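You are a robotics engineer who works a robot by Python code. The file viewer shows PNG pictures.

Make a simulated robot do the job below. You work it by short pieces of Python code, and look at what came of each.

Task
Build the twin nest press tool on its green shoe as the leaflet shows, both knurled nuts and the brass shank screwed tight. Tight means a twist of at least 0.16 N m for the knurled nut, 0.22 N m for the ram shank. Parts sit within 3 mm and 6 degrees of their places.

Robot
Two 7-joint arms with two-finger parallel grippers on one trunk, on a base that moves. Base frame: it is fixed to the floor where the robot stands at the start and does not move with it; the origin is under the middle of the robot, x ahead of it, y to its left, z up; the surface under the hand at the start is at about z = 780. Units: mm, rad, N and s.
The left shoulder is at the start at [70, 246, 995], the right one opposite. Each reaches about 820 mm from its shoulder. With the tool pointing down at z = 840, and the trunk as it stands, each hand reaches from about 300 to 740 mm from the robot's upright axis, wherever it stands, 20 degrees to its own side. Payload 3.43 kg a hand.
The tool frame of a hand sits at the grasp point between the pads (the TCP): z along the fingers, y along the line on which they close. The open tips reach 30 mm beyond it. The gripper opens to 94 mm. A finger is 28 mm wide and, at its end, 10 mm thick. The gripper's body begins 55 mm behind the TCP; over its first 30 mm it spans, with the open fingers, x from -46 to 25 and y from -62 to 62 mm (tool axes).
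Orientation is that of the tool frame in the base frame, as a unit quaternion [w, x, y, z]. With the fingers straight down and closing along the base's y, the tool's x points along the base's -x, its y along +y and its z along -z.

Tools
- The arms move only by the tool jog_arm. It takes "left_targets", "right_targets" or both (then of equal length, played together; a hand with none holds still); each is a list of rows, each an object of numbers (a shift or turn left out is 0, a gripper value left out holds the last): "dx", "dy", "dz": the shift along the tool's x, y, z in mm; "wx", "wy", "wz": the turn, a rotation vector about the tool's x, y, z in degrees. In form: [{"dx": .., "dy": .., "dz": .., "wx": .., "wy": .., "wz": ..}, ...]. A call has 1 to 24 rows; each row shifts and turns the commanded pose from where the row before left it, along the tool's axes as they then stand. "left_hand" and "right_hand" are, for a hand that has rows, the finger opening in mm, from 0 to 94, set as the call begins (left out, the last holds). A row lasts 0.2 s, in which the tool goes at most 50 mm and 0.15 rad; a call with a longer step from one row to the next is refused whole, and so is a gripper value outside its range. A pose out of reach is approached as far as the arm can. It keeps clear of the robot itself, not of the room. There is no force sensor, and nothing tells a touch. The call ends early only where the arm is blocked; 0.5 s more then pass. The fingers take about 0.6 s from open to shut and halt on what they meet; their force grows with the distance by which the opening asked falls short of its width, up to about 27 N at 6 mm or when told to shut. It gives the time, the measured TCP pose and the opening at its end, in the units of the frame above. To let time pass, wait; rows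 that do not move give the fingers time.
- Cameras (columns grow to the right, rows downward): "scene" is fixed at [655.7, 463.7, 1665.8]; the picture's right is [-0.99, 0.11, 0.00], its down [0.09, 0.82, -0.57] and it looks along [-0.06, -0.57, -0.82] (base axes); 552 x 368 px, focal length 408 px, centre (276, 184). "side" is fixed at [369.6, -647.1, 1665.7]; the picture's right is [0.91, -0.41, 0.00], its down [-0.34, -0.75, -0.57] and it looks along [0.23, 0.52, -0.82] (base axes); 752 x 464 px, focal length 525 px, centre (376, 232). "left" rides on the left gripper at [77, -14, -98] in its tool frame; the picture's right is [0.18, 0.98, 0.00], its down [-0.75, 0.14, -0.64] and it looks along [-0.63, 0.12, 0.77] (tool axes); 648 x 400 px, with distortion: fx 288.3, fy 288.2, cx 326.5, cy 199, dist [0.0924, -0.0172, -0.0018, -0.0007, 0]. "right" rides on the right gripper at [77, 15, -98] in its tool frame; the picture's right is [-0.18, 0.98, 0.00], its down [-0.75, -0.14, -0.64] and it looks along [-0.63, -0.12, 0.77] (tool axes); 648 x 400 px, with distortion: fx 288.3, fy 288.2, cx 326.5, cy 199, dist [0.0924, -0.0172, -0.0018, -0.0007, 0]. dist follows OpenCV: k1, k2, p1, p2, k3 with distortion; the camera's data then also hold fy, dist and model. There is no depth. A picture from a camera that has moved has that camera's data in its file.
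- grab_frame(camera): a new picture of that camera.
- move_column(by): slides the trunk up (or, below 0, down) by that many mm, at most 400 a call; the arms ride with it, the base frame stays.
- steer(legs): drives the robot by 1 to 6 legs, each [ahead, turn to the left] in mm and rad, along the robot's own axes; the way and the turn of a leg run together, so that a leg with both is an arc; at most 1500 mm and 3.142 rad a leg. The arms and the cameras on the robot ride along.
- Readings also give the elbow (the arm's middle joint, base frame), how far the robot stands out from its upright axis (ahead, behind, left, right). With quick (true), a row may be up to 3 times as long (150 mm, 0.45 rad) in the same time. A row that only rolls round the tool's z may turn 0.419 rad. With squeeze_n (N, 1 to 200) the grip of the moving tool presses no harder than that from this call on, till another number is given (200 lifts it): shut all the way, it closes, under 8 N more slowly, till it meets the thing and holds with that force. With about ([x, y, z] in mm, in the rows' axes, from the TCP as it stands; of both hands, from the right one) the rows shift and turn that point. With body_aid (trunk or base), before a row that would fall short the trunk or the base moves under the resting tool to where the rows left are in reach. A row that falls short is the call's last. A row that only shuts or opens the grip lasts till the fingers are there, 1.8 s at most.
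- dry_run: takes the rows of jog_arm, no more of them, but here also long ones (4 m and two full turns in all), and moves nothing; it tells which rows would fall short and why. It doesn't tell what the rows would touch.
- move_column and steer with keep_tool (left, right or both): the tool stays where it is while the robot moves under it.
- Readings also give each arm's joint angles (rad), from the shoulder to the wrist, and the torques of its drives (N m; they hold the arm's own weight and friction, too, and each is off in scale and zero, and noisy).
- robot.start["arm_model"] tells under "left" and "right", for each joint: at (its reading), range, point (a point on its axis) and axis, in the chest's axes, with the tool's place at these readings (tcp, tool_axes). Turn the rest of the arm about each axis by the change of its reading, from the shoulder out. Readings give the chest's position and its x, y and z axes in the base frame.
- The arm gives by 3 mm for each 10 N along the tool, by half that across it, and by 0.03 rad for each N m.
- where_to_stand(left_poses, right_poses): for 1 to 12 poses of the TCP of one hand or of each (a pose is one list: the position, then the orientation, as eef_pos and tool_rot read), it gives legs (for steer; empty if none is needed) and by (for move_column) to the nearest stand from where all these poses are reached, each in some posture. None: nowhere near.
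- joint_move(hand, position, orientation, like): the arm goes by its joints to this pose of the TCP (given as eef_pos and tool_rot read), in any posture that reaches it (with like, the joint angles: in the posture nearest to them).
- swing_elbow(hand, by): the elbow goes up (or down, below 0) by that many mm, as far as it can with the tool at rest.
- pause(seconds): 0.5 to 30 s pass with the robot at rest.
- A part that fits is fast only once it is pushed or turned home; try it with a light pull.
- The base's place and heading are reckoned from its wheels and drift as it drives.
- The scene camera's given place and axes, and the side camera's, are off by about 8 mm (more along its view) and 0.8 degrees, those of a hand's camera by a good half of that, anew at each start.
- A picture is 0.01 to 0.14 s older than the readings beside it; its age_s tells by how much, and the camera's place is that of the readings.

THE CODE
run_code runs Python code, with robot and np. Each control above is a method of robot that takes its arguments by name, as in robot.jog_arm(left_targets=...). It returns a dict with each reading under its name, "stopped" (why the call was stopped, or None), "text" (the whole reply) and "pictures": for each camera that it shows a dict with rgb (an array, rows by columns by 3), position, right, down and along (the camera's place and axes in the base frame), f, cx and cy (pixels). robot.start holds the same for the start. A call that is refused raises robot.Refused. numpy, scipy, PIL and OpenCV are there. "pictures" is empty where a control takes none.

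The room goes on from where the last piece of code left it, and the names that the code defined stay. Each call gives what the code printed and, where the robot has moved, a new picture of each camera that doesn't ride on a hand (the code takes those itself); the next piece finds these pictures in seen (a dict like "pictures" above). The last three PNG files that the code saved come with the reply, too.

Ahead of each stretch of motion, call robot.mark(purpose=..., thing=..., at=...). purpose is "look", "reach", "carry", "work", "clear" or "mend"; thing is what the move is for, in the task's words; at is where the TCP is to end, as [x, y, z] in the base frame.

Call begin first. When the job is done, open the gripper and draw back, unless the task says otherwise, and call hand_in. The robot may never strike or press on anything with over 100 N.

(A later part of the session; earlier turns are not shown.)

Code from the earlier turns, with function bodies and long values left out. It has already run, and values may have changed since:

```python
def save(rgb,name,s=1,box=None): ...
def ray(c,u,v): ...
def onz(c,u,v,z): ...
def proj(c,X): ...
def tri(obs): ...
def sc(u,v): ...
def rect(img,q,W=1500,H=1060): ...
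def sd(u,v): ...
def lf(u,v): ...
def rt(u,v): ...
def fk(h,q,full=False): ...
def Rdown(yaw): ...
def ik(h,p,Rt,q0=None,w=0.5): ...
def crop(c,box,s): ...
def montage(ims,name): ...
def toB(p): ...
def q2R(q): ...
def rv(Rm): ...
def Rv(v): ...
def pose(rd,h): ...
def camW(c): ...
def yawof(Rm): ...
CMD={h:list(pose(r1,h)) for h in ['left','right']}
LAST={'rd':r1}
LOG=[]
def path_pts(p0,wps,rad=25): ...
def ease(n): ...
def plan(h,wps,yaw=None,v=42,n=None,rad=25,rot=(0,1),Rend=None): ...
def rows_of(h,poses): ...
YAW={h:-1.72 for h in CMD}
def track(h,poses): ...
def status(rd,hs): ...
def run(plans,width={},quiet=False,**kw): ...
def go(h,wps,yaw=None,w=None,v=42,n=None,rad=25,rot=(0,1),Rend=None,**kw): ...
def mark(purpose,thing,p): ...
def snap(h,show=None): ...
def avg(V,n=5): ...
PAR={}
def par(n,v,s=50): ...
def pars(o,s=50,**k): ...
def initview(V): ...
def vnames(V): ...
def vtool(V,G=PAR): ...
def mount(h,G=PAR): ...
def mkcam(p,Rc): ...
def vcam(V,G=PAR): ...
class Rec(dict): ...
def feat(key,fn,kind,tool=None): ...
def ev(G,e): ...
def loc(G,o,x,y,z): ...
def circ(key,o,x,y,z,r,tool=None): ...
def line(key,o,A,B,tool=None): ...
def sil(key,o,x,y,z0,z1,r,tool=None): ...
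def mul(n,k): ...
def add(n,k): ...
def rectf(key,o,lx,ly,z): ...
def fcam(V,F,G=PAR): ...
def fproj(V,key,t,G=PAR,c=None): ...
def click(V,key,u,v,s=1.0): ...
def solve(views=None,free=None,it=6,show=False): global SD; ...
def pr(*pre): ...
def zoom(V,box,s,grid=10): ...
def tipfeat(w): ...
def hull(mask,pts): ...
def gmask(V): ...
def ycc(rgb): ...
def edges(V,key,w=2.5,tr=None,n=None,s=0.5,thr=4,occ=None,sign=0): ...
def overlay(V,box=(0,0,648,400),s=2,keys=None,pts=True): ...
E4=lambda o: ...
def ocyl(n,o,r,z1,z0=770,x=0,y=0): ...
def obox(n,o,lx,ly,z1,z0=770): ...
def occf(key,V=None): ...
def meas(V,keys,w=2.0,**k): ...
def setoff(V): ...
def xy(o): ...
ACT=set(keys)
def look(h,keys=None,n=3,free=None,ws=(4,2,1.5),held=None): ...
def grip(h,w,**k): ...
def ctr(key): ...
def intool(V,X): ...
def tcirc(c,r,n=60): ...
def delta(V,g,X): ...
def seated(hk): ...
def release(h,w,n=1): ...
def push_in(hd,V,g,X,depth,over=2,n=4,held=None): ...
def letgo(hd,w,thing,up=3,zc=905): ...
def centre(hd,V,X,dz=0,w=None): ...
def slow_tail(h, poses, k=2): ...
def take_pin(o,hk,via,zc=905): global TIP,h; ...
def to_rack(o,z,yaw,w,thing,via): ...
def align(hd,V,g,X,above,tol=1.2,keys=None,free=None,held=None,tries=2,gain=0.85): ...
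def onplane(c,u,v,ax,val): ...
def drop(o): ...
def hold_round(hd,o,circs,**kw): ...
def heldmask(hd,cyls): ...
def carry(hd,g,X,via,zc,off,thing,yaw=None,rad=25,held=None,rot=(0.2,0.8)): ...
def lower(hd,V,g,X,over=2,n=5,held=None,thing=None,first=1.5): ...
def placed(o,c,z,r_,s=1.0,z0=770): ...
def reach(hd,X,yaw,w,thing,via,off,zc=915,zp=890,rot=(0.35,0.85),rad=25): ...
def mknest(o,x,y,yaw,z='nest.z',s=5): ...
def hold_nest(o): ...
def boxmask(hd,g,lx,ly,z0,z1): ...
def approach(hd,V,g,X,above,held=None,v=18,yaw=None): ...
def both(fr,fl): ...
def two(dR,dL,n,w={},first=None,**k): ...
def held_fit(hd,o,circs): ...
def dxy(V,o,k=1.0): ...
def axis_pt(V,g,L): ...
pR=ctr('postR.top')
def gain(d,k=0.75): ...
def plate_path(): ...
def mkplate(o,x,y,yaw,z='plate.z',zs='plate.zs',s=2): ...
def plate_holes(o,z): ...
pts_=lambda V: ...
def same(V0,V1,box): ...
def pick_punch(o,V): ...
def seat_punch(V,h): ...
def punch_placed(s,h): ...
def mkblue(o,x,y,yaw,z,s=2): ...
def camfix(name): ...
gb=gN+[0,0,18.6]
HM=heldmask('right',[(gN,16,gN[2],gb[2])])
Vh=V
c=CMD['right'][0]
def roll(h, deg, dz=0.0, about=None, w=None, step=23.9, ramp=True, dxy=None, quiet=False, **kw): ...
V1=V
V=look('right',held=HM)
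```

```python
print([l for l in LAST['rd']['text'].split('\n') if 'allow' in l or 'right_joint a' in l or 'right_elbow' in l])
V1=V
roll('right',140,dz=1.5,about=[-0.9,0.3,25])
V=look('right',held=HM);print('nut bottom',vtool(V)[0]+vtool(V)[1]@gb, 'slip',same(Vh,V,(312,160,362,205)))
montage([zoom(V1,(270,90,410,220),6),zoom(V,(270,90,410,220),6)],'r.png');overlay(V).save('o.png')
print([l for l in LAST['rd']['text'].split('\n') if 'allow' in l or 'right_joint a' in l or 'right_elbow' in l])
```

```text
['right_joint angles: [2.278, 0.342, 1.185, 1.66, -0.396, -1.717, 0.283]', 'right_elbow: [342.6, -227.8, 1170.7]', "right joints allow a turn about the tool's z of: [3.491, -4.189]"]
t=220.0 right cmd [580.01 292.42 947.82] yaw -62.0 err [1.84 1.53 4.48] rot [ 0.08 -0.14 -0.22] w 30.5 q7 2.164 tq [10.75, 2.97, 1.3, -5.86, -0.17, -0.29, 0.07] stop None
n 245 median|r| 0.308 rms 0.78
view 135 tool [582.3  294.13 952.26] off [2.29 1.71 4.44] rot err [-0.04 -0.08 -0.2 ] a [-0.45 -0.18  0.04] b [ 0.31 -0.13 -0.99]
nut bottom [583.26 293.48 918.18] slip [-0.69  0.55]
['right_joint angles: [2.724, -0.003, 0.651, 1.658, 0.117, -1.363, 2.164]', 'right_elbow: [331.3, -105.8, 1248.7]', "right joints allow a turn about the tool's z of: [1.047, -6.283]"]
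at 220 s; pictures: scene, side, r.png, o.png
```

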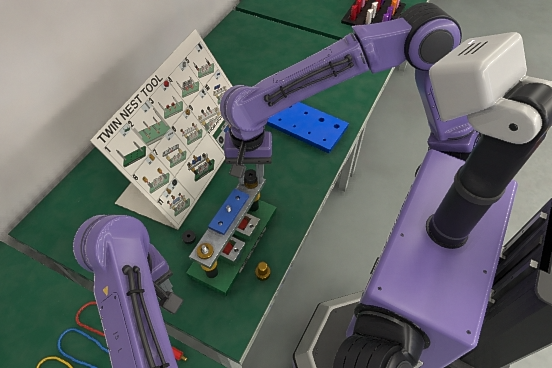

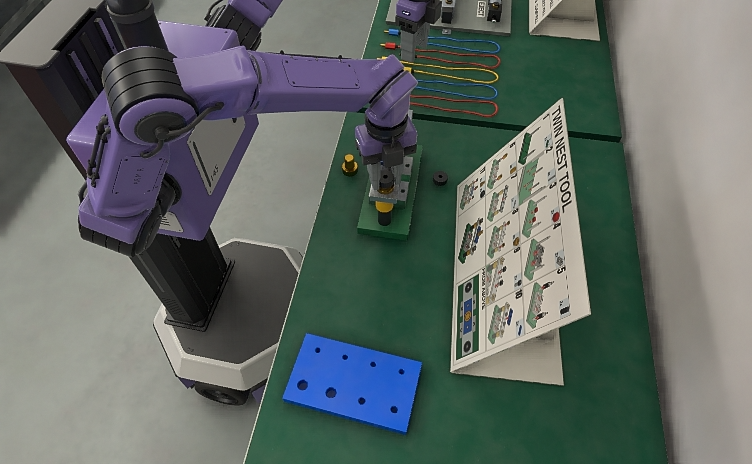

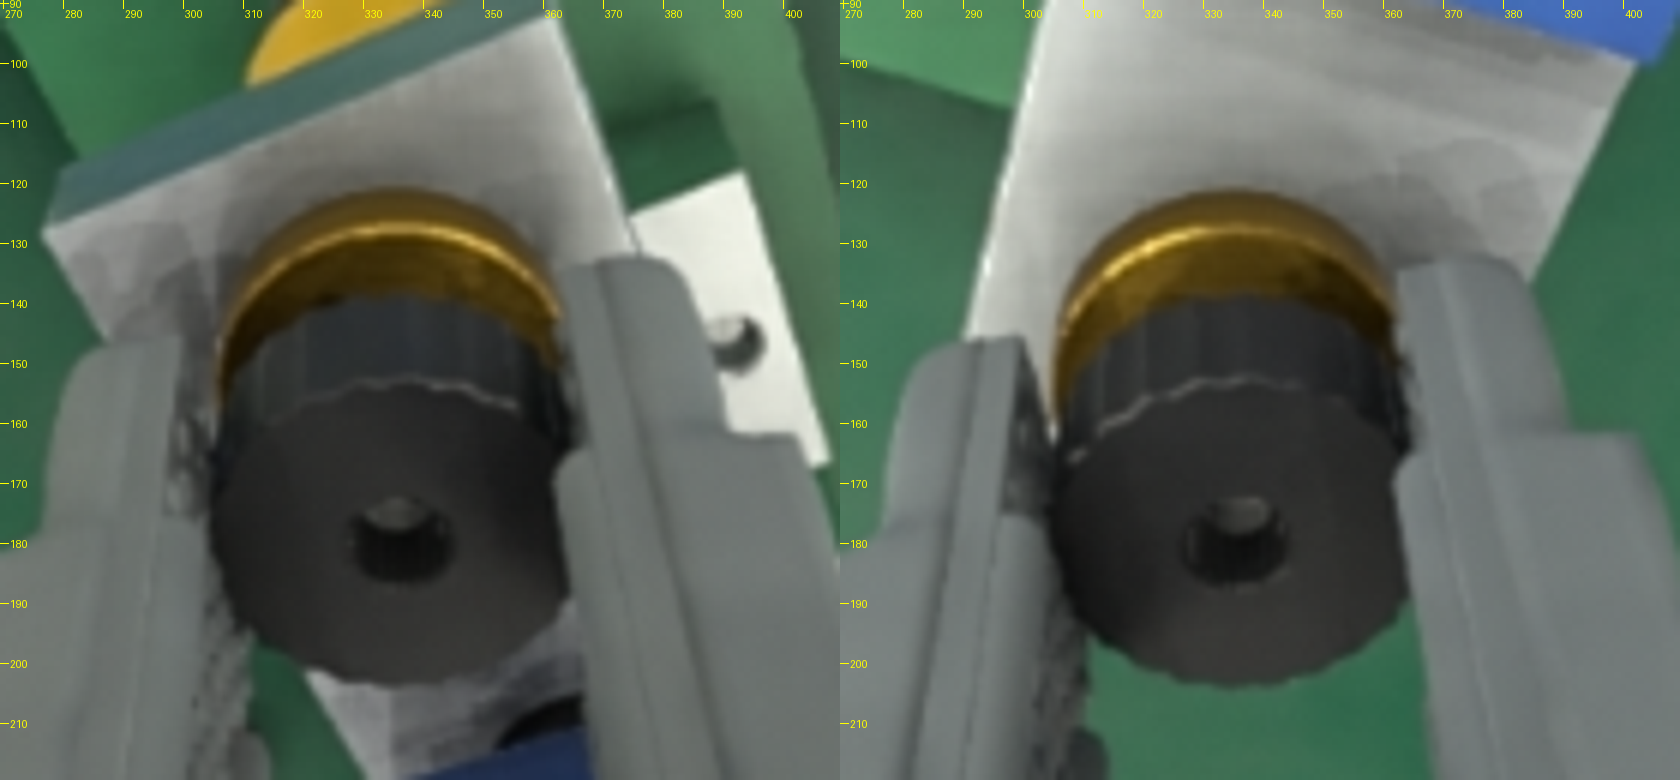

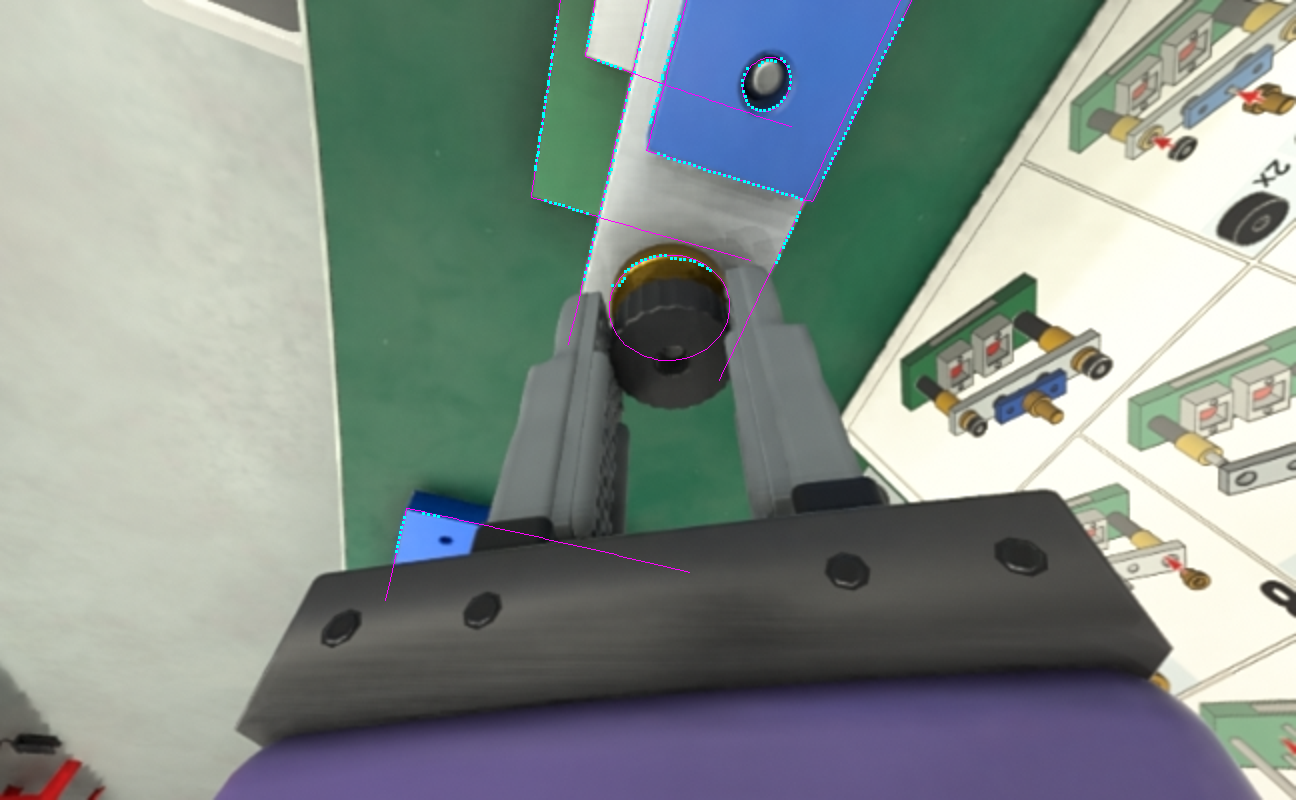

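```python
V1=V
mark('work','knurled nut',np.r_[pR[:2],951])
c=CMD['right'][0];cen=pR[:2]-[2.0,1.4]
go('right',[c+[0,0,1.8]],n=1,w=42,quiet=True)
print(LAST['rd']['right_width'])
roll('right',-345,dxy=cen-c[:2])
V=look('right',held=HM);print('stud in tool',intool(V,pR))
montage([zoom(V1,(270,90,410,220),6),zoom(V,(270,90,410,220),6)],'r.png');overlay(V).save('o.png')
def al(): print([l for l in LAST['rd']['text'].split('\n') if 'allow' in l or 'joint a' in l or 'elbow' in l])
al()
```

```text
42.1
t=224.5 right cmd [580.56 291.62 949.62] yaw 283.0 err [0.88 0.96 1.18] rot [0.04 0.11 0.32] w 42.1 q7 -2.594 tq [16.5, -1.26, 7.73, -0.24, 0.12, 0.03, 0.0] stop None
n 273 median|r| 0.27 rms 0.519
view 136 tool [582.06 292.85 950.08] off [1.5  1.23 0.46] rot err [0.12 0.24 0.22] a [-0.62 -0.27  0.72] b [-0.67 -0.87  0.55]
stud in tool [-0.01  0.6  19.54]
['left_joint angles: [2.459, 1.108, 1.058, 1.827, -0.353, -2.21, 1.126]', 'left_elbow: [724.0, 498.8, 1102.6]', 'right_joint angles: [1.592, 0.34, 1.962, 1.656, -0.466, -2.576, -2.594]', 'right_elbow: [390.2, -263.2, 1009.2]', "right joints allow a turn about the tool's z of: [6.283, -0.524]"]
at 225 s; pictures: scene, side, r.png, o.png
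```

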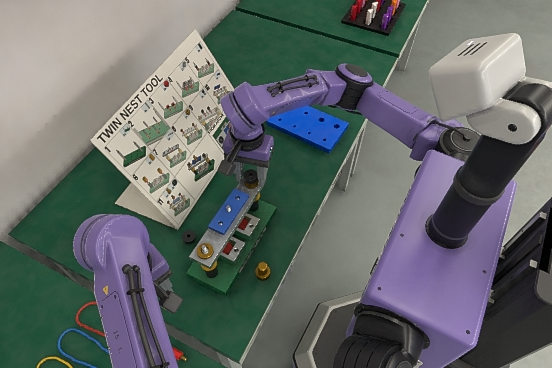

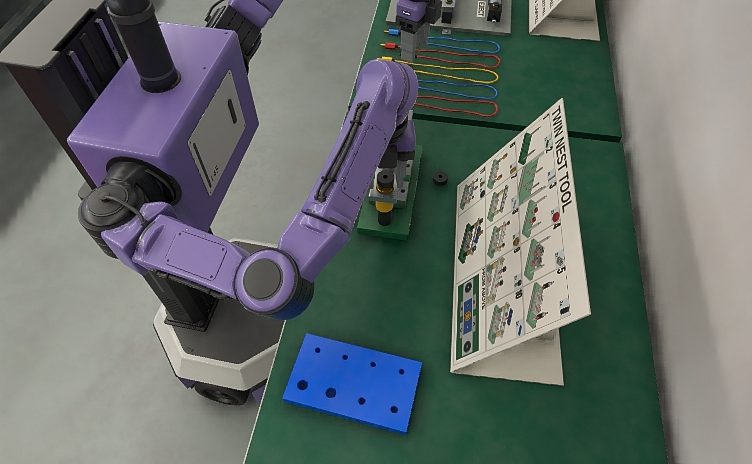

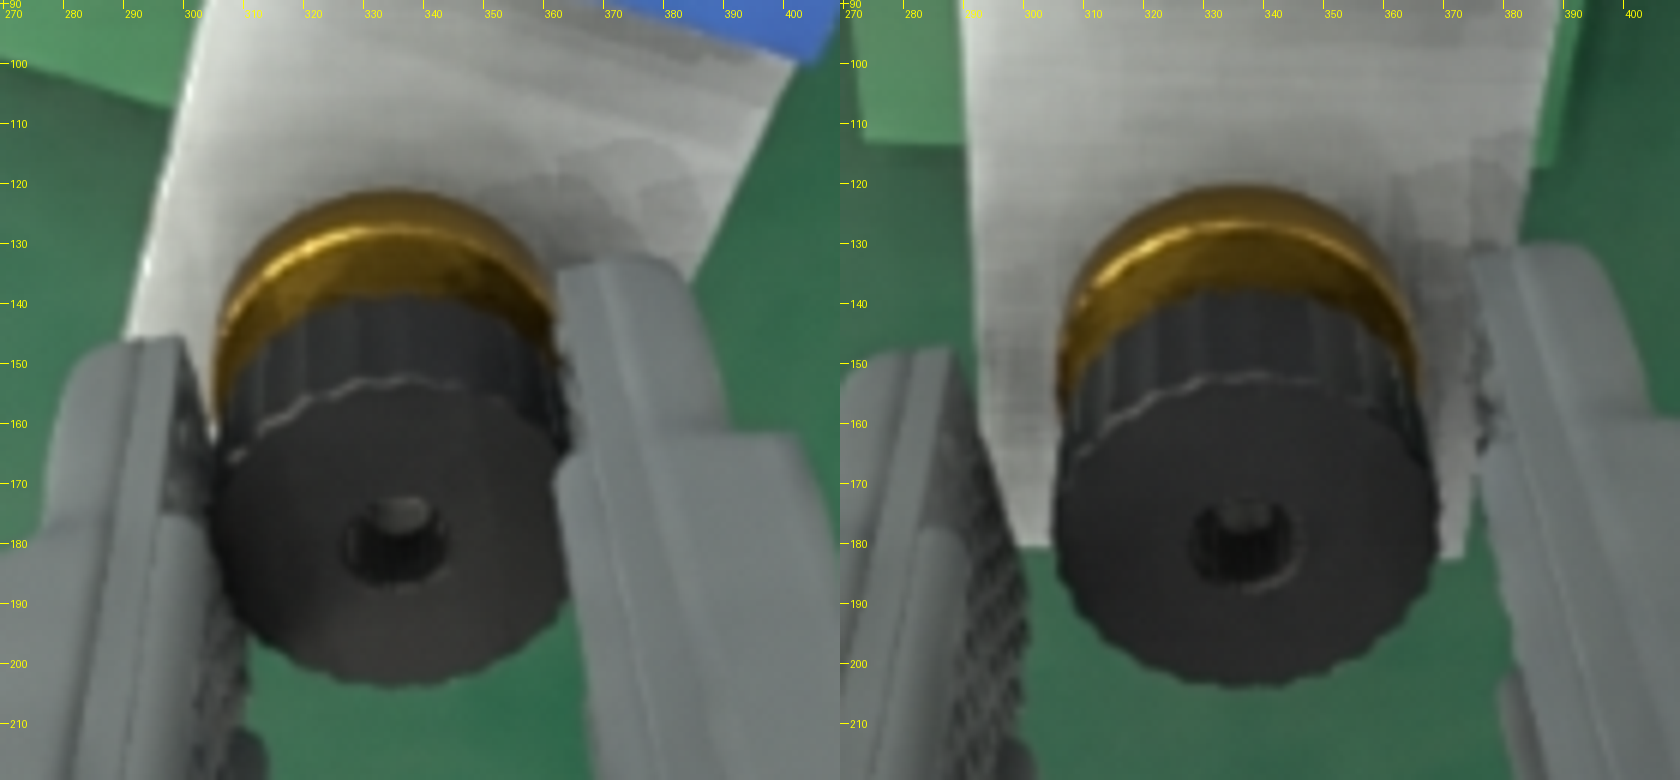

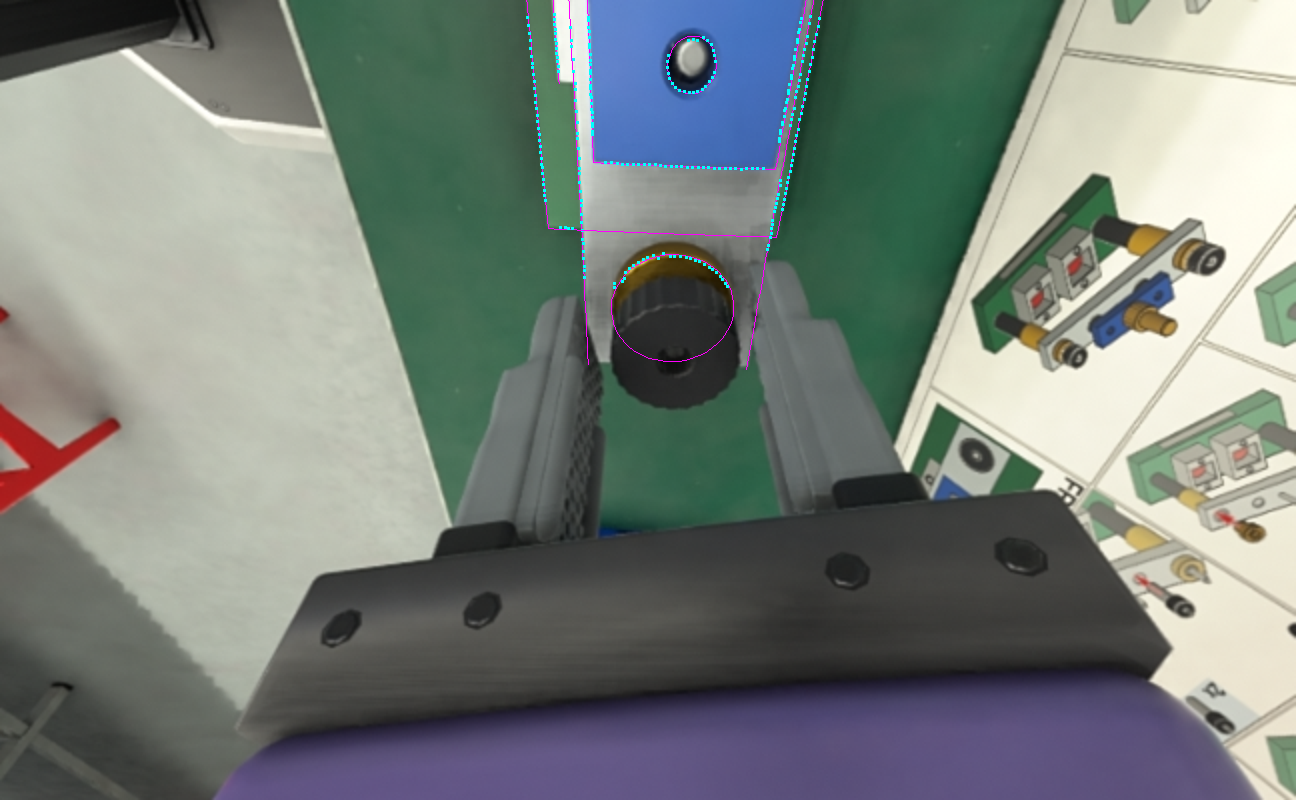

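```python
def nutz(V,P,z0,name):
    pars(name,0.3,x=P[0],y=P[1]);par(name+'.z',z0,5);circ(name+'.t',name,0,0,name+'.z',15.75);circ(name+'.h',name,0,0,name+'.z',4.3)
    hd,V['held']=V['held'],None
    for w in(4,2.5,1.5):
        for k in(name+'.t',name+'.h'): edges(V,k,w=w,occ=occf(k,V))
        solve([V['id']],[name+'.'],it=3)
    V['held']=hd;print('top z',round(PAR[name+'.z'],2),'xy',xy(name));return PAR[name+'.z']
try: nutz(V,pR,936.5,'n136')
except Exception as e: print(e)
V1=V
grip('right',0,quiet=True);print(LAST['rd']['right_width'])
roll('right',360,dz=2.0)
V=look('right',held=HM);print('stud in tool',intool(V,pR))
montage([zoom(V1,(270,90,410,220),6),zoom(V,(270,90,410,220),6)],'r.png');al()
```

```text
top z 936.28 xy [582.47 293.26]
31.2
t=229.0 right cmd [580.56 291.62 947.62] yaw -77.0 err [2.02 0.89 0.78] rot [ 0.11 -0.04 -0.09] w 31.2 q7 2.3 tq [12.64, 4.42, 1.86, -7.52, 0.52, -0.03, 0.08] stop None
n 272 median|r| 0.214 rms 0.509
view 137 tool [582.67 292.67 948.94] off [2.11 1.05 1.32] rot err [ 0.18  0.01 -0.2 ] a [-0.1  -0.16 -0.54] b [-1.05 -0.93 -0.1 ]
stud in tool [ 0.31 -0.04 18.4 ]
['left_joint angles: [2.457, 1.107, 1.058, 1.827, -0.356, -2.204, 1.124]', 'left_elbow: [723.5, 495.9, 1103.7]', 'right_joint angles: [2.789, -0.098, 0.56, 1.662, 0.258, -1.332, 2.3]', 'right_elbow: [329.7, -76.1, 1256.9]', "right joints allow a turn about the tool's z of: [0.873, -6.283]"]
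at 229 s; pictures: scene, side, r.png
```

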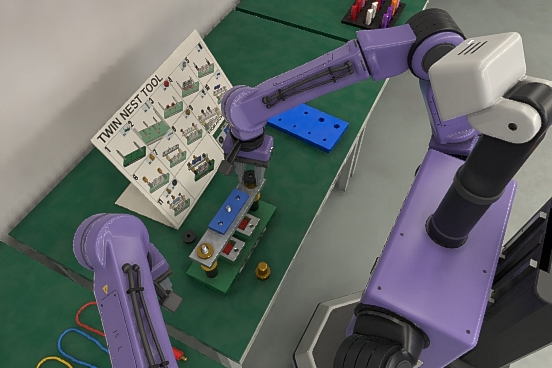

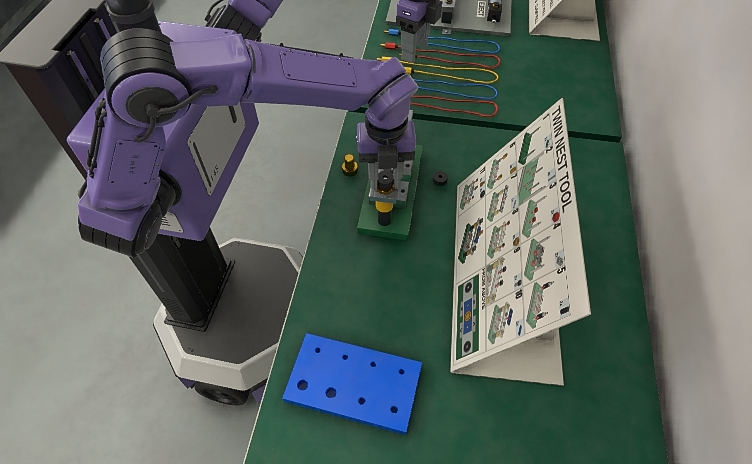

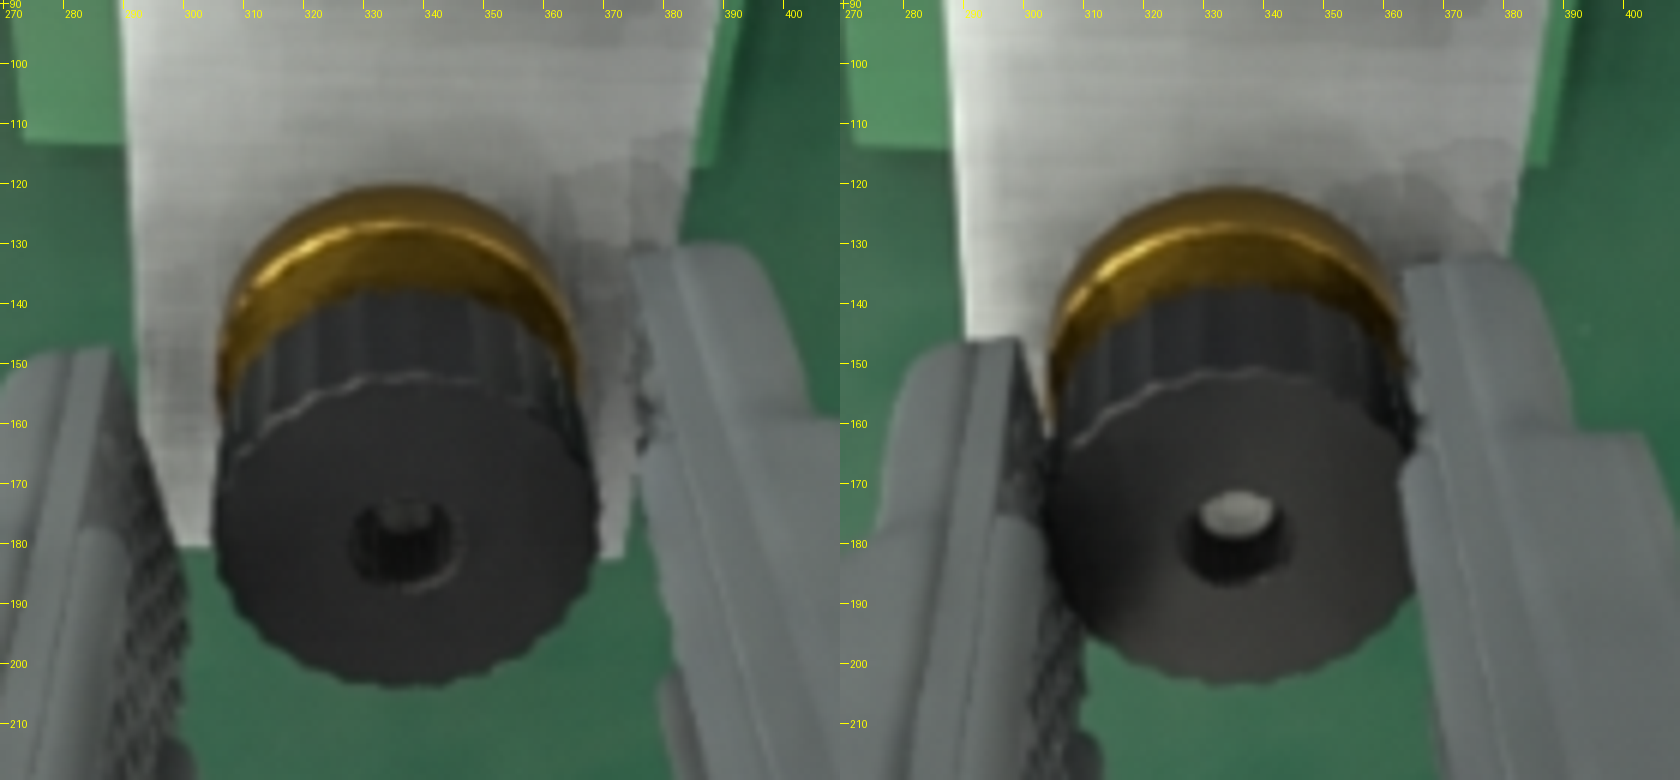

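```python
nutz(V,pR,935,'n%d'%V['id'])
def stroke(h,back,fwd,dz=1.3,w=42,up=0.,dxy=None):
    rd=grip(h,w,quiet=True);assert rd[h+'_width']>w-3,rd[h+'_width']
    rd=roll(h,-back,dz=-up,dxy=dxy,quiet=True);assert not rd['stopped']
    rd=grip(h,0,quiet=True);print('grip width',rd[h+'_width'])
    return roll(h,fwd,dz=dz+up)
V1=V
stroke('right',360,360)
V=look('right',held=HM);print('stud in tool',intool(V,pR));nutz(V,pR,934,'n%d'%V['id'])
montage([zoom(V1,(270,90,410,220),6),zoom(V,(270,90,410,220),6)],'r.png');al()
```

```text
top z 935.03 xy [582.58 293.29]
grip width 31.4
t=238.4 right cmd [580.56 291.62 946.32] yaw -77.0 err [2.37 1.97 2.08] rot [ 0.17 -0.19 -0.66] w 31.4 q7 2.302 tq [13.03, 4.93, -0.2, -7.59, -0.41, -0.45, 0.08] stop None
n 262 median|r| 0.184 rms 0.464
view 138 tool [582.38 293.47 948.17] off [1.82 1.85 1.85] rot err [ 0.26 -0.07 -0.65] a [0.55 0.12 0.23] b [-1.61 -0.28 -0.37]
stud in tool [-0.55  0.05 17.63]
top z 933.93 xy [582.57 293.18]
['left_joint angles: [2.438, 1.114, 1.077, 1.829, -0.36, -2.215, 1.133]', 'left_elbow: [727.1, 498.0, 1102.6]', 'right_joint angles: [2.787, -0.099, 0.559, 1.665, 0.257, -1.321, 2.302]', 'right_elbow: [330.9, -74.6, 1253.6]', "right joints allow a turn about the tool's z of: [0.873, -6.283]"]
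at 238 s; pictures: scene, side, r.png
```

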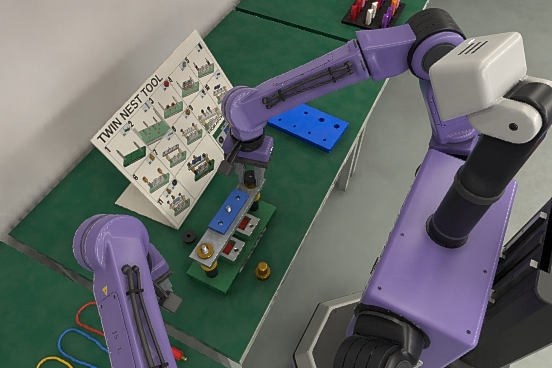

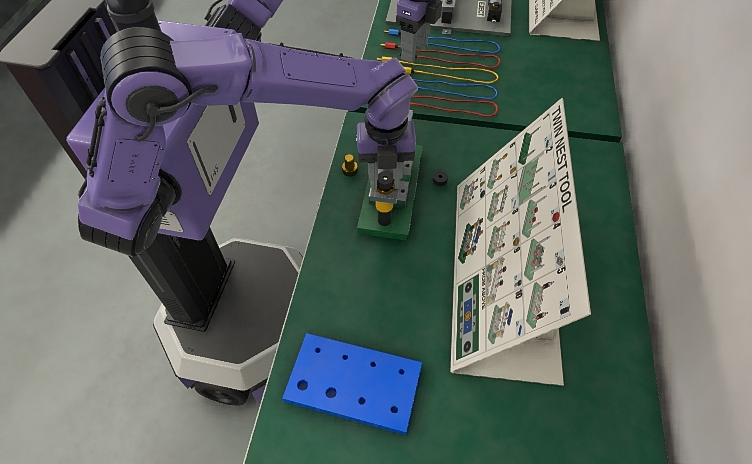

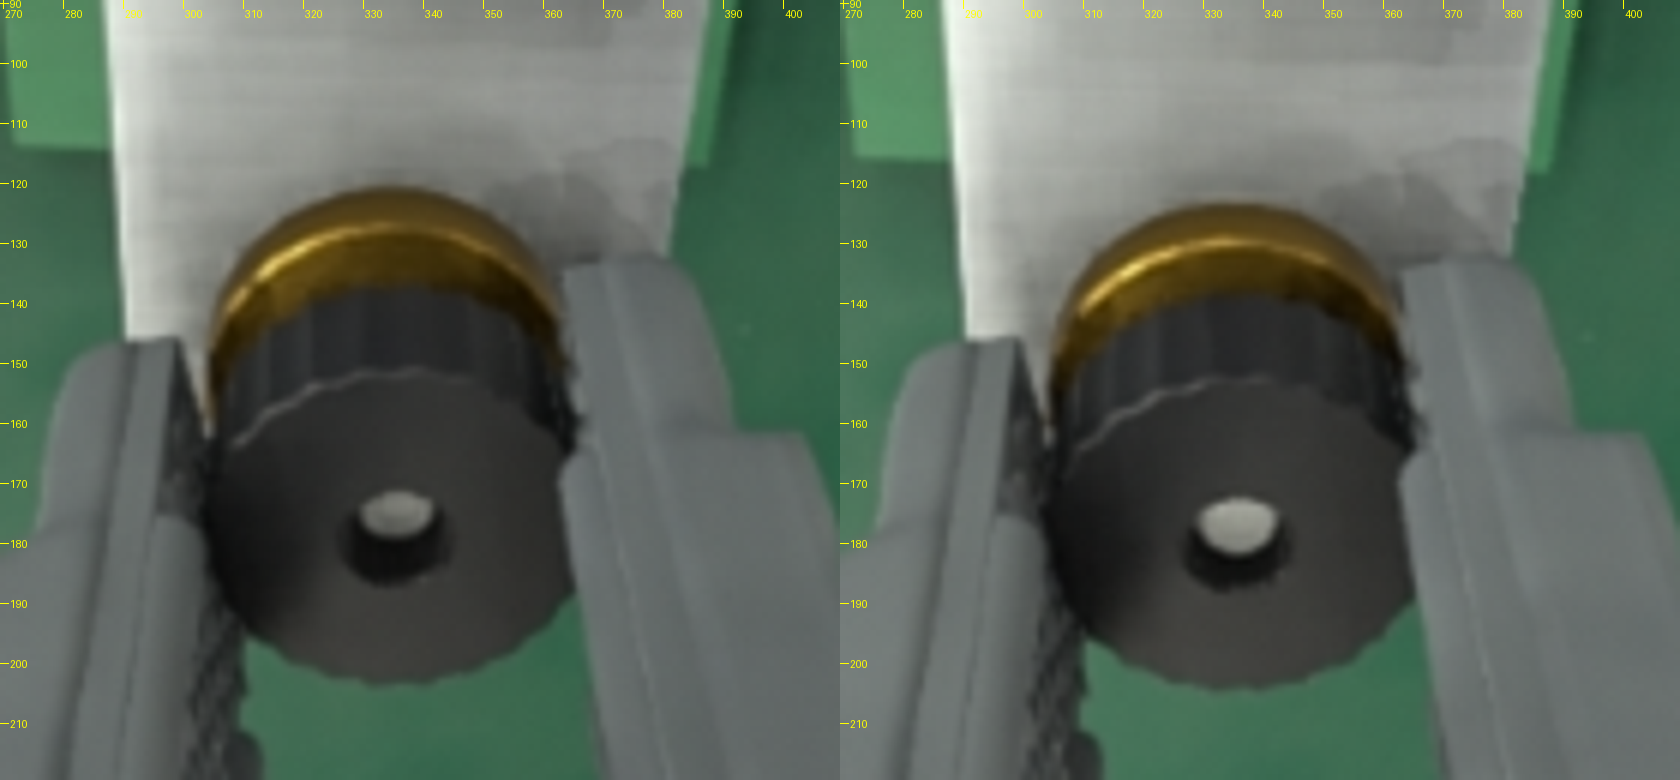

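```python
V1=V
stroke('right',360,360,dz=1.1)
V=look('right',held=HM);print('stud in tool',intool(V,pR));nutz(V,pR,932.7,'n%d'%V['id'])
montage([zoom(V1,(270,90,410,220),6),zoom(V,(270,90,410,220),6)],'r.png')
```

```text
grip width 31.1
t=247.3 right cmd [580.56 291.62 945.22] yaw -77.0 err [2.44 0.09 1.08] rot [ 0.06 -0.15 -0.25] w 31.1 q7 2.29 tq [11.67, 4.52, 1.7, -7.68, 0.53, -0.13, 0.07] stop None
n 267 median|r| 0.251 rms 0.531
view 139 tool [582.7  292.15 946.63] off [2.14 0.53 1.41] rot err [ 0.21 -0.11 -0.31] a [ 0.29 -0.45 -0.33] b [-1.3  -0.32 -0.35]
stud in tool [ 0.83  0.01 16.09]
top z 932.34 xy [582.6  293.08]
at 247 s; pictures: scene, side, r.png
```

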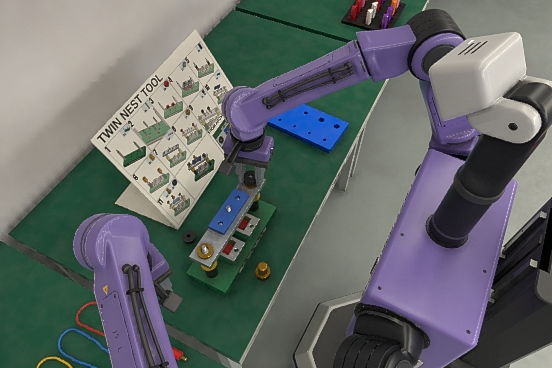

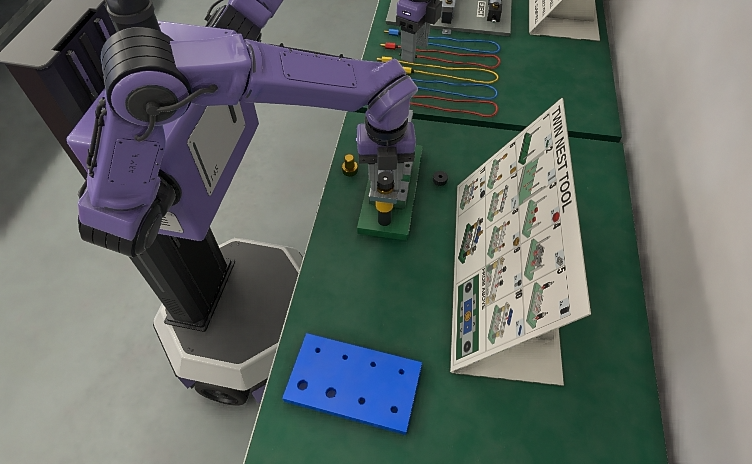

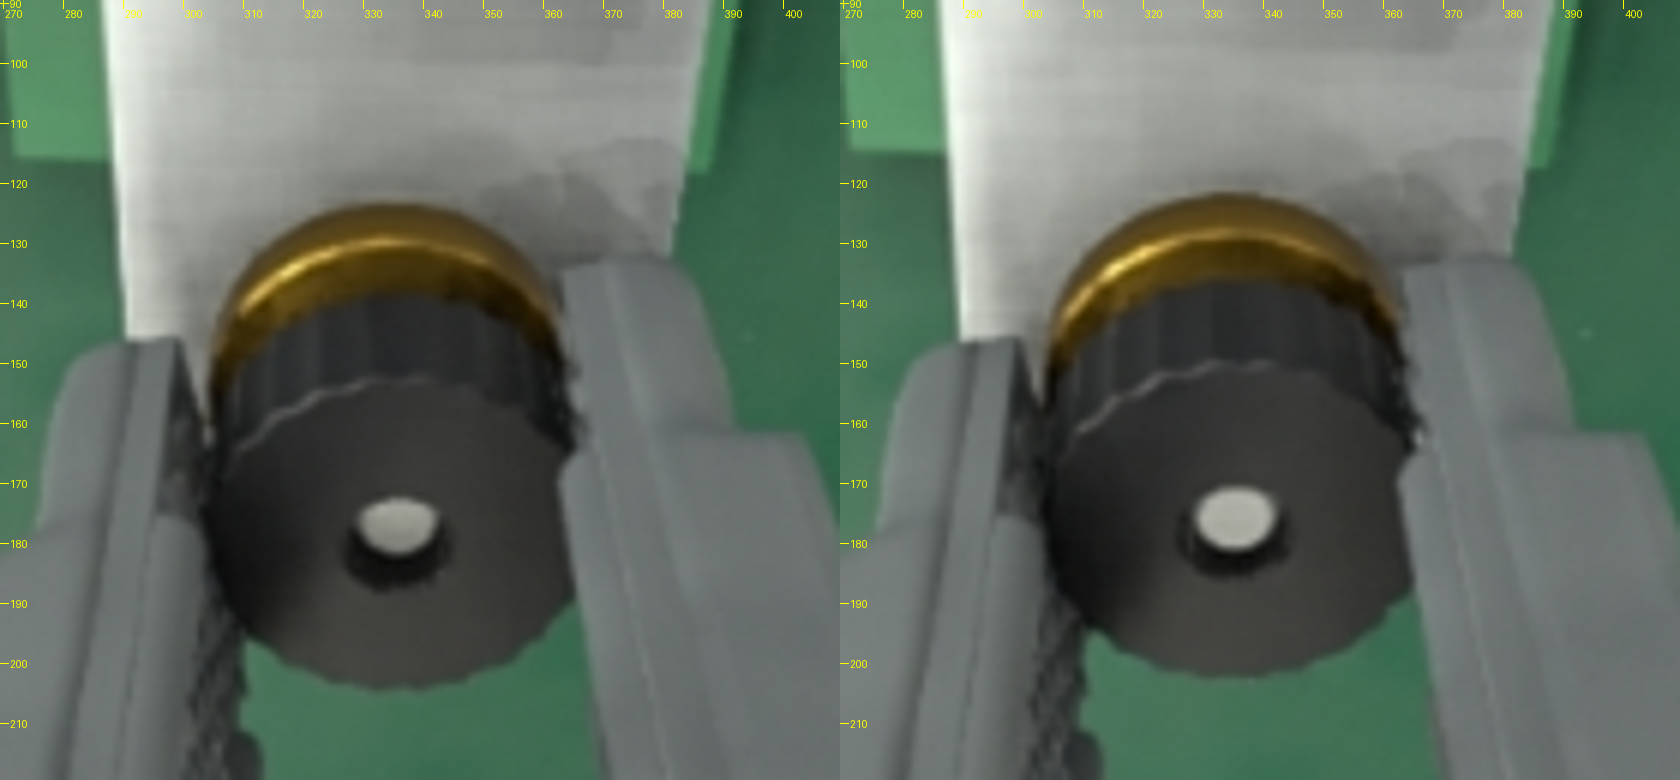

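```python
V1=V
stroke('right',360,180,dz=0.5)
V=look('right',held=HM);print('stud in tool',intool(V,pR));nutz(V,pR,931.8,'n%d'%V['id'])
montage([zoom(V1,(270,90,410,220),6),zoom(V,(270,90,410,220),6)],'r.png')
```

```text
grip width 30.8
t=254.5 right cmd [580.56 291.62 944.72] yaw 103.0 err [ 1.35  1.16 -0.12] rot [ 0.13 -0.3   0.23] w 30.6 q7 -0.112 tq [15.83, 1.55, 6.84, -4.08, 0.77, -0.05, 0.41] stop None
n 195 median|r| 0.187 rms 0.628
view 140 tool [582.59 292.67 944.61] off [ 2.03  1.05 -0.11] rot err [ 0.15 -0.16  0.18] a [-0.68  0.11 -0.01] b [ 0.11 -0.46 -0.42]
stud in tool [-0.32 -0.   14.07]
top z 932.67 xy [582.42 292.84]
at 255 s; pictures: scene, side, r.png
```

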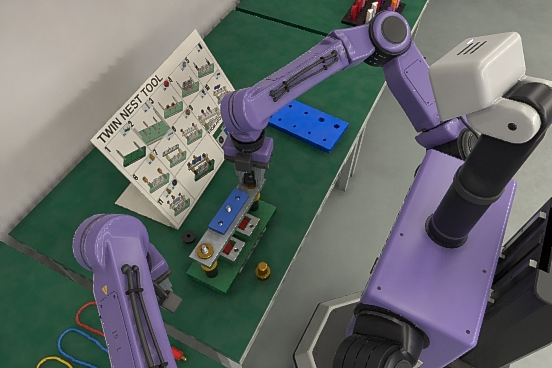

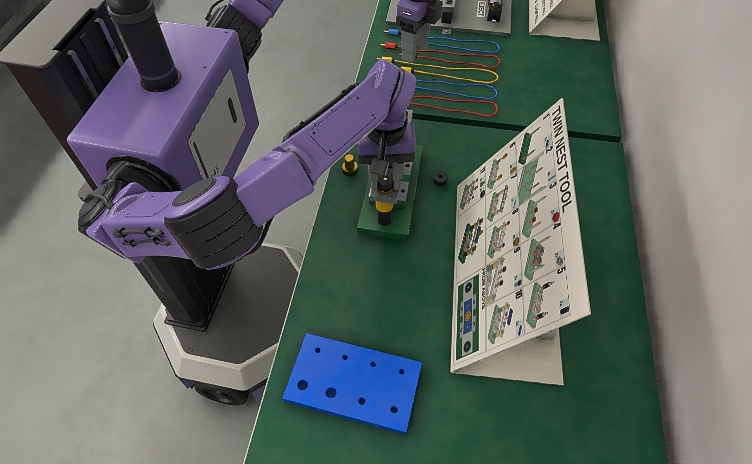

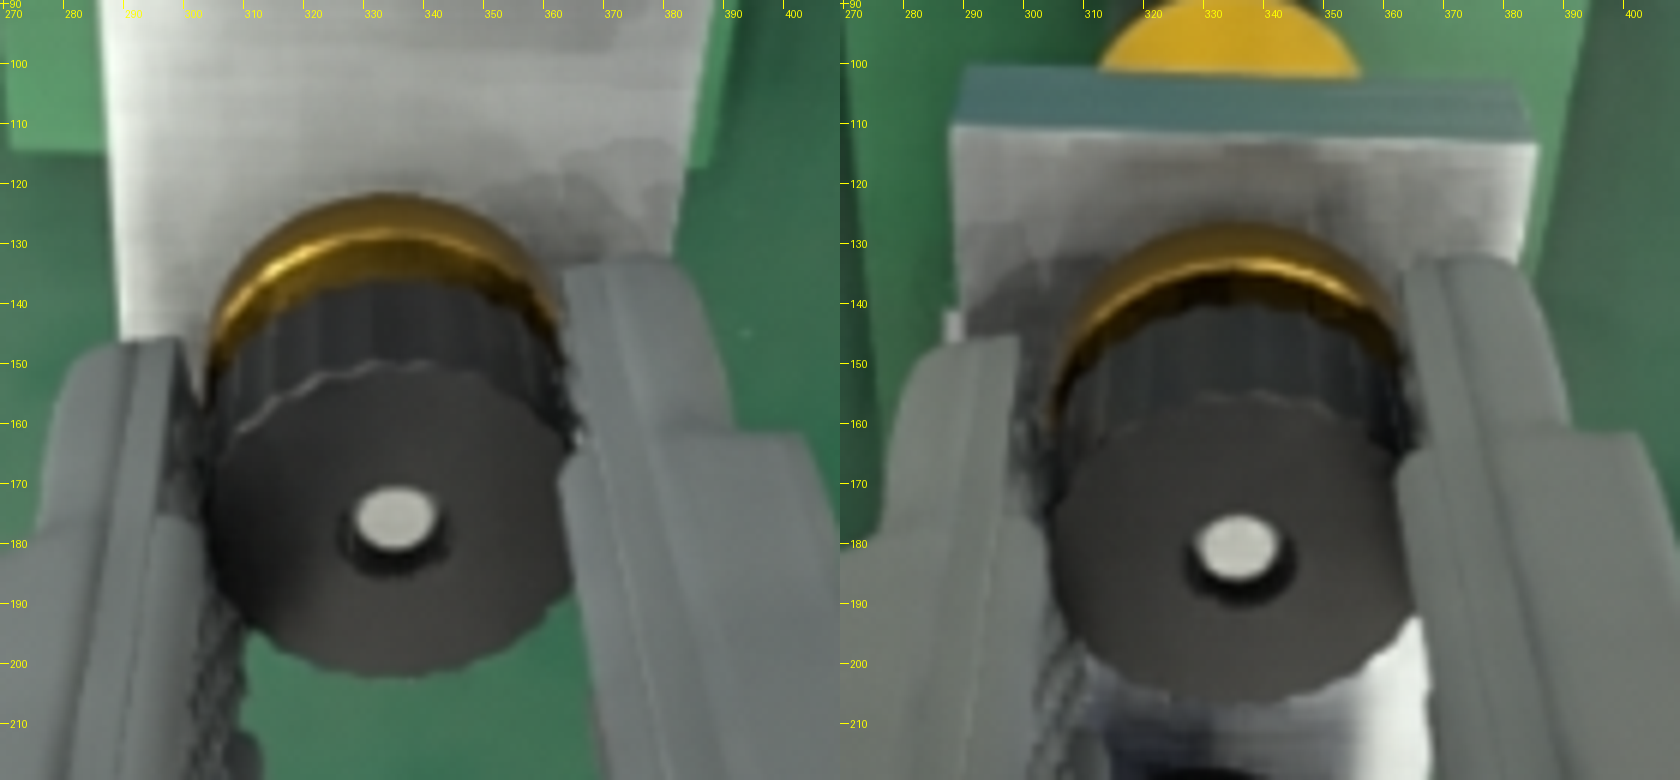

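```python
def plan2(h,wps,yaw,v=42,rad=25,rot=(0,1),wmax=0.3):
    p0,Ra=CMD[h];pts=path_pts(p0,wps,rad);s=np.r_[0,np.cumsum(np.linalg.norm(np.diff(pts,axis=0),axis=1))]
    w=np.array([0,0,np.radians(yaw-YAW[h])])
    for k in range(1,80):
        f=ease(k);pp=np.c_[[np.interp(f*s[-1],s,pts[:,i]) for i in range(3)]].T
        g=np.clip((f-rot[0])/(rot[1]-rot[0]),0,1)
        if np.diff(np.r_[0,f]).max()*s[-1]<=v and np.diff(np.r_[0,g]).max()*np.linalg.norm(w)<=wmax: break
    return [(pp[i],Rv(w*g[i])@Ra) for i in range(k)]
Vt=V
c=CMD['right'][0].copy();sh=xy('shank')-[1.8,1.2]
wps=[np.r_[c[:2],990],np.r_[sh,985],np.r_[sh,866]]
P=plan2('right',wps,285,rad=35,rot=(0.08,0.8),wmax=0.33);print(len(P))
print(robot.dry_run(right_targets=rows_of('right',P+[(np.r_[sh,812],P[-1][1])]))['text'])
mark('clear','knurled nut',np.r_[c[:2],990])
rd=grip('right',56,quiet=True);print(rd['right_width'],rd['right_joint torques'])
V=look('right',held=HM);nutz(V,pR,932.4,'n%d'%V['id'])
montage([zoom(Vt,(270,90,410,220),6),zoom(V,(270,90,410,220),6)],'r.png')
placed('nutRs',pR[:2],932.4,15.8,s=0.3,z0=913);ACT.discard('nutRs')
mark('reach','ram shank',np.r_[sh,866])
try: run({'right':P})
except robot.Refused as e:
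    print('refused',e);go('right',wps,yaw=285,rad=35,rot=(0.06,0.85))
V=look('right');print(intool(V,np.r_[xy('shank'),822]));overlay(V).save('o.png');al()
```

```text
15
every row is in reach
56.5 [14.79, 0.58, 6.92, -5.18, 0.1, -0.05, 0.02]
n 233 median|r| 0.227 rms 0.596
view 141 tool [581.3  291.81 946.27] off [0.74 0.18 1.55] rot err [ 0.19 -0.14  0.02] a [-1.41  0.57 -0.57] b [ 0.48  0.48 -1.69]
top z 933.32 xy [582.54 292.87]
refused row 3 steps farther than a row can; nothing moved
t=262.0 right cmd [479.46 429.7  866.  ] yaw 285.0 err [-1.35  0.52  1.6 ] rot [-0.21  0.08  0.04] w 56.5 q7 -2.402 tq [13.83, -1.77, 7.74, 1.16, -0.04, 0.16, 0.01] stop None
n 249 median|r| 0.144 rms 0.57
view 142 tool [479.19 429.64 867.36] off [-0.27 -0.06  1.36] rot err [-0.31 -0.01  0.05] a [-1.08  0.58  0.24] b [-0.04  0.5  -0.68]
[ 0.92  2.38 45.36]
['left_joint angles: [2.443, 1.11, 1.077, 1.826, -0.349, -2.222, 1.136]', 'left_elbow: [724.3, 497.4, 1100.1]', 'right_joint angles: [1.433, -0.024, 1.855, 1.707, -0.766, -2.395, -2.402]', 'right_elbow: [456.7, -179.6, 958.6]', "right joints allow a turn about the tool's z of: [5.76, -0.873]"]
at 262 s; pictures: scene, side, r.png, o.png
```

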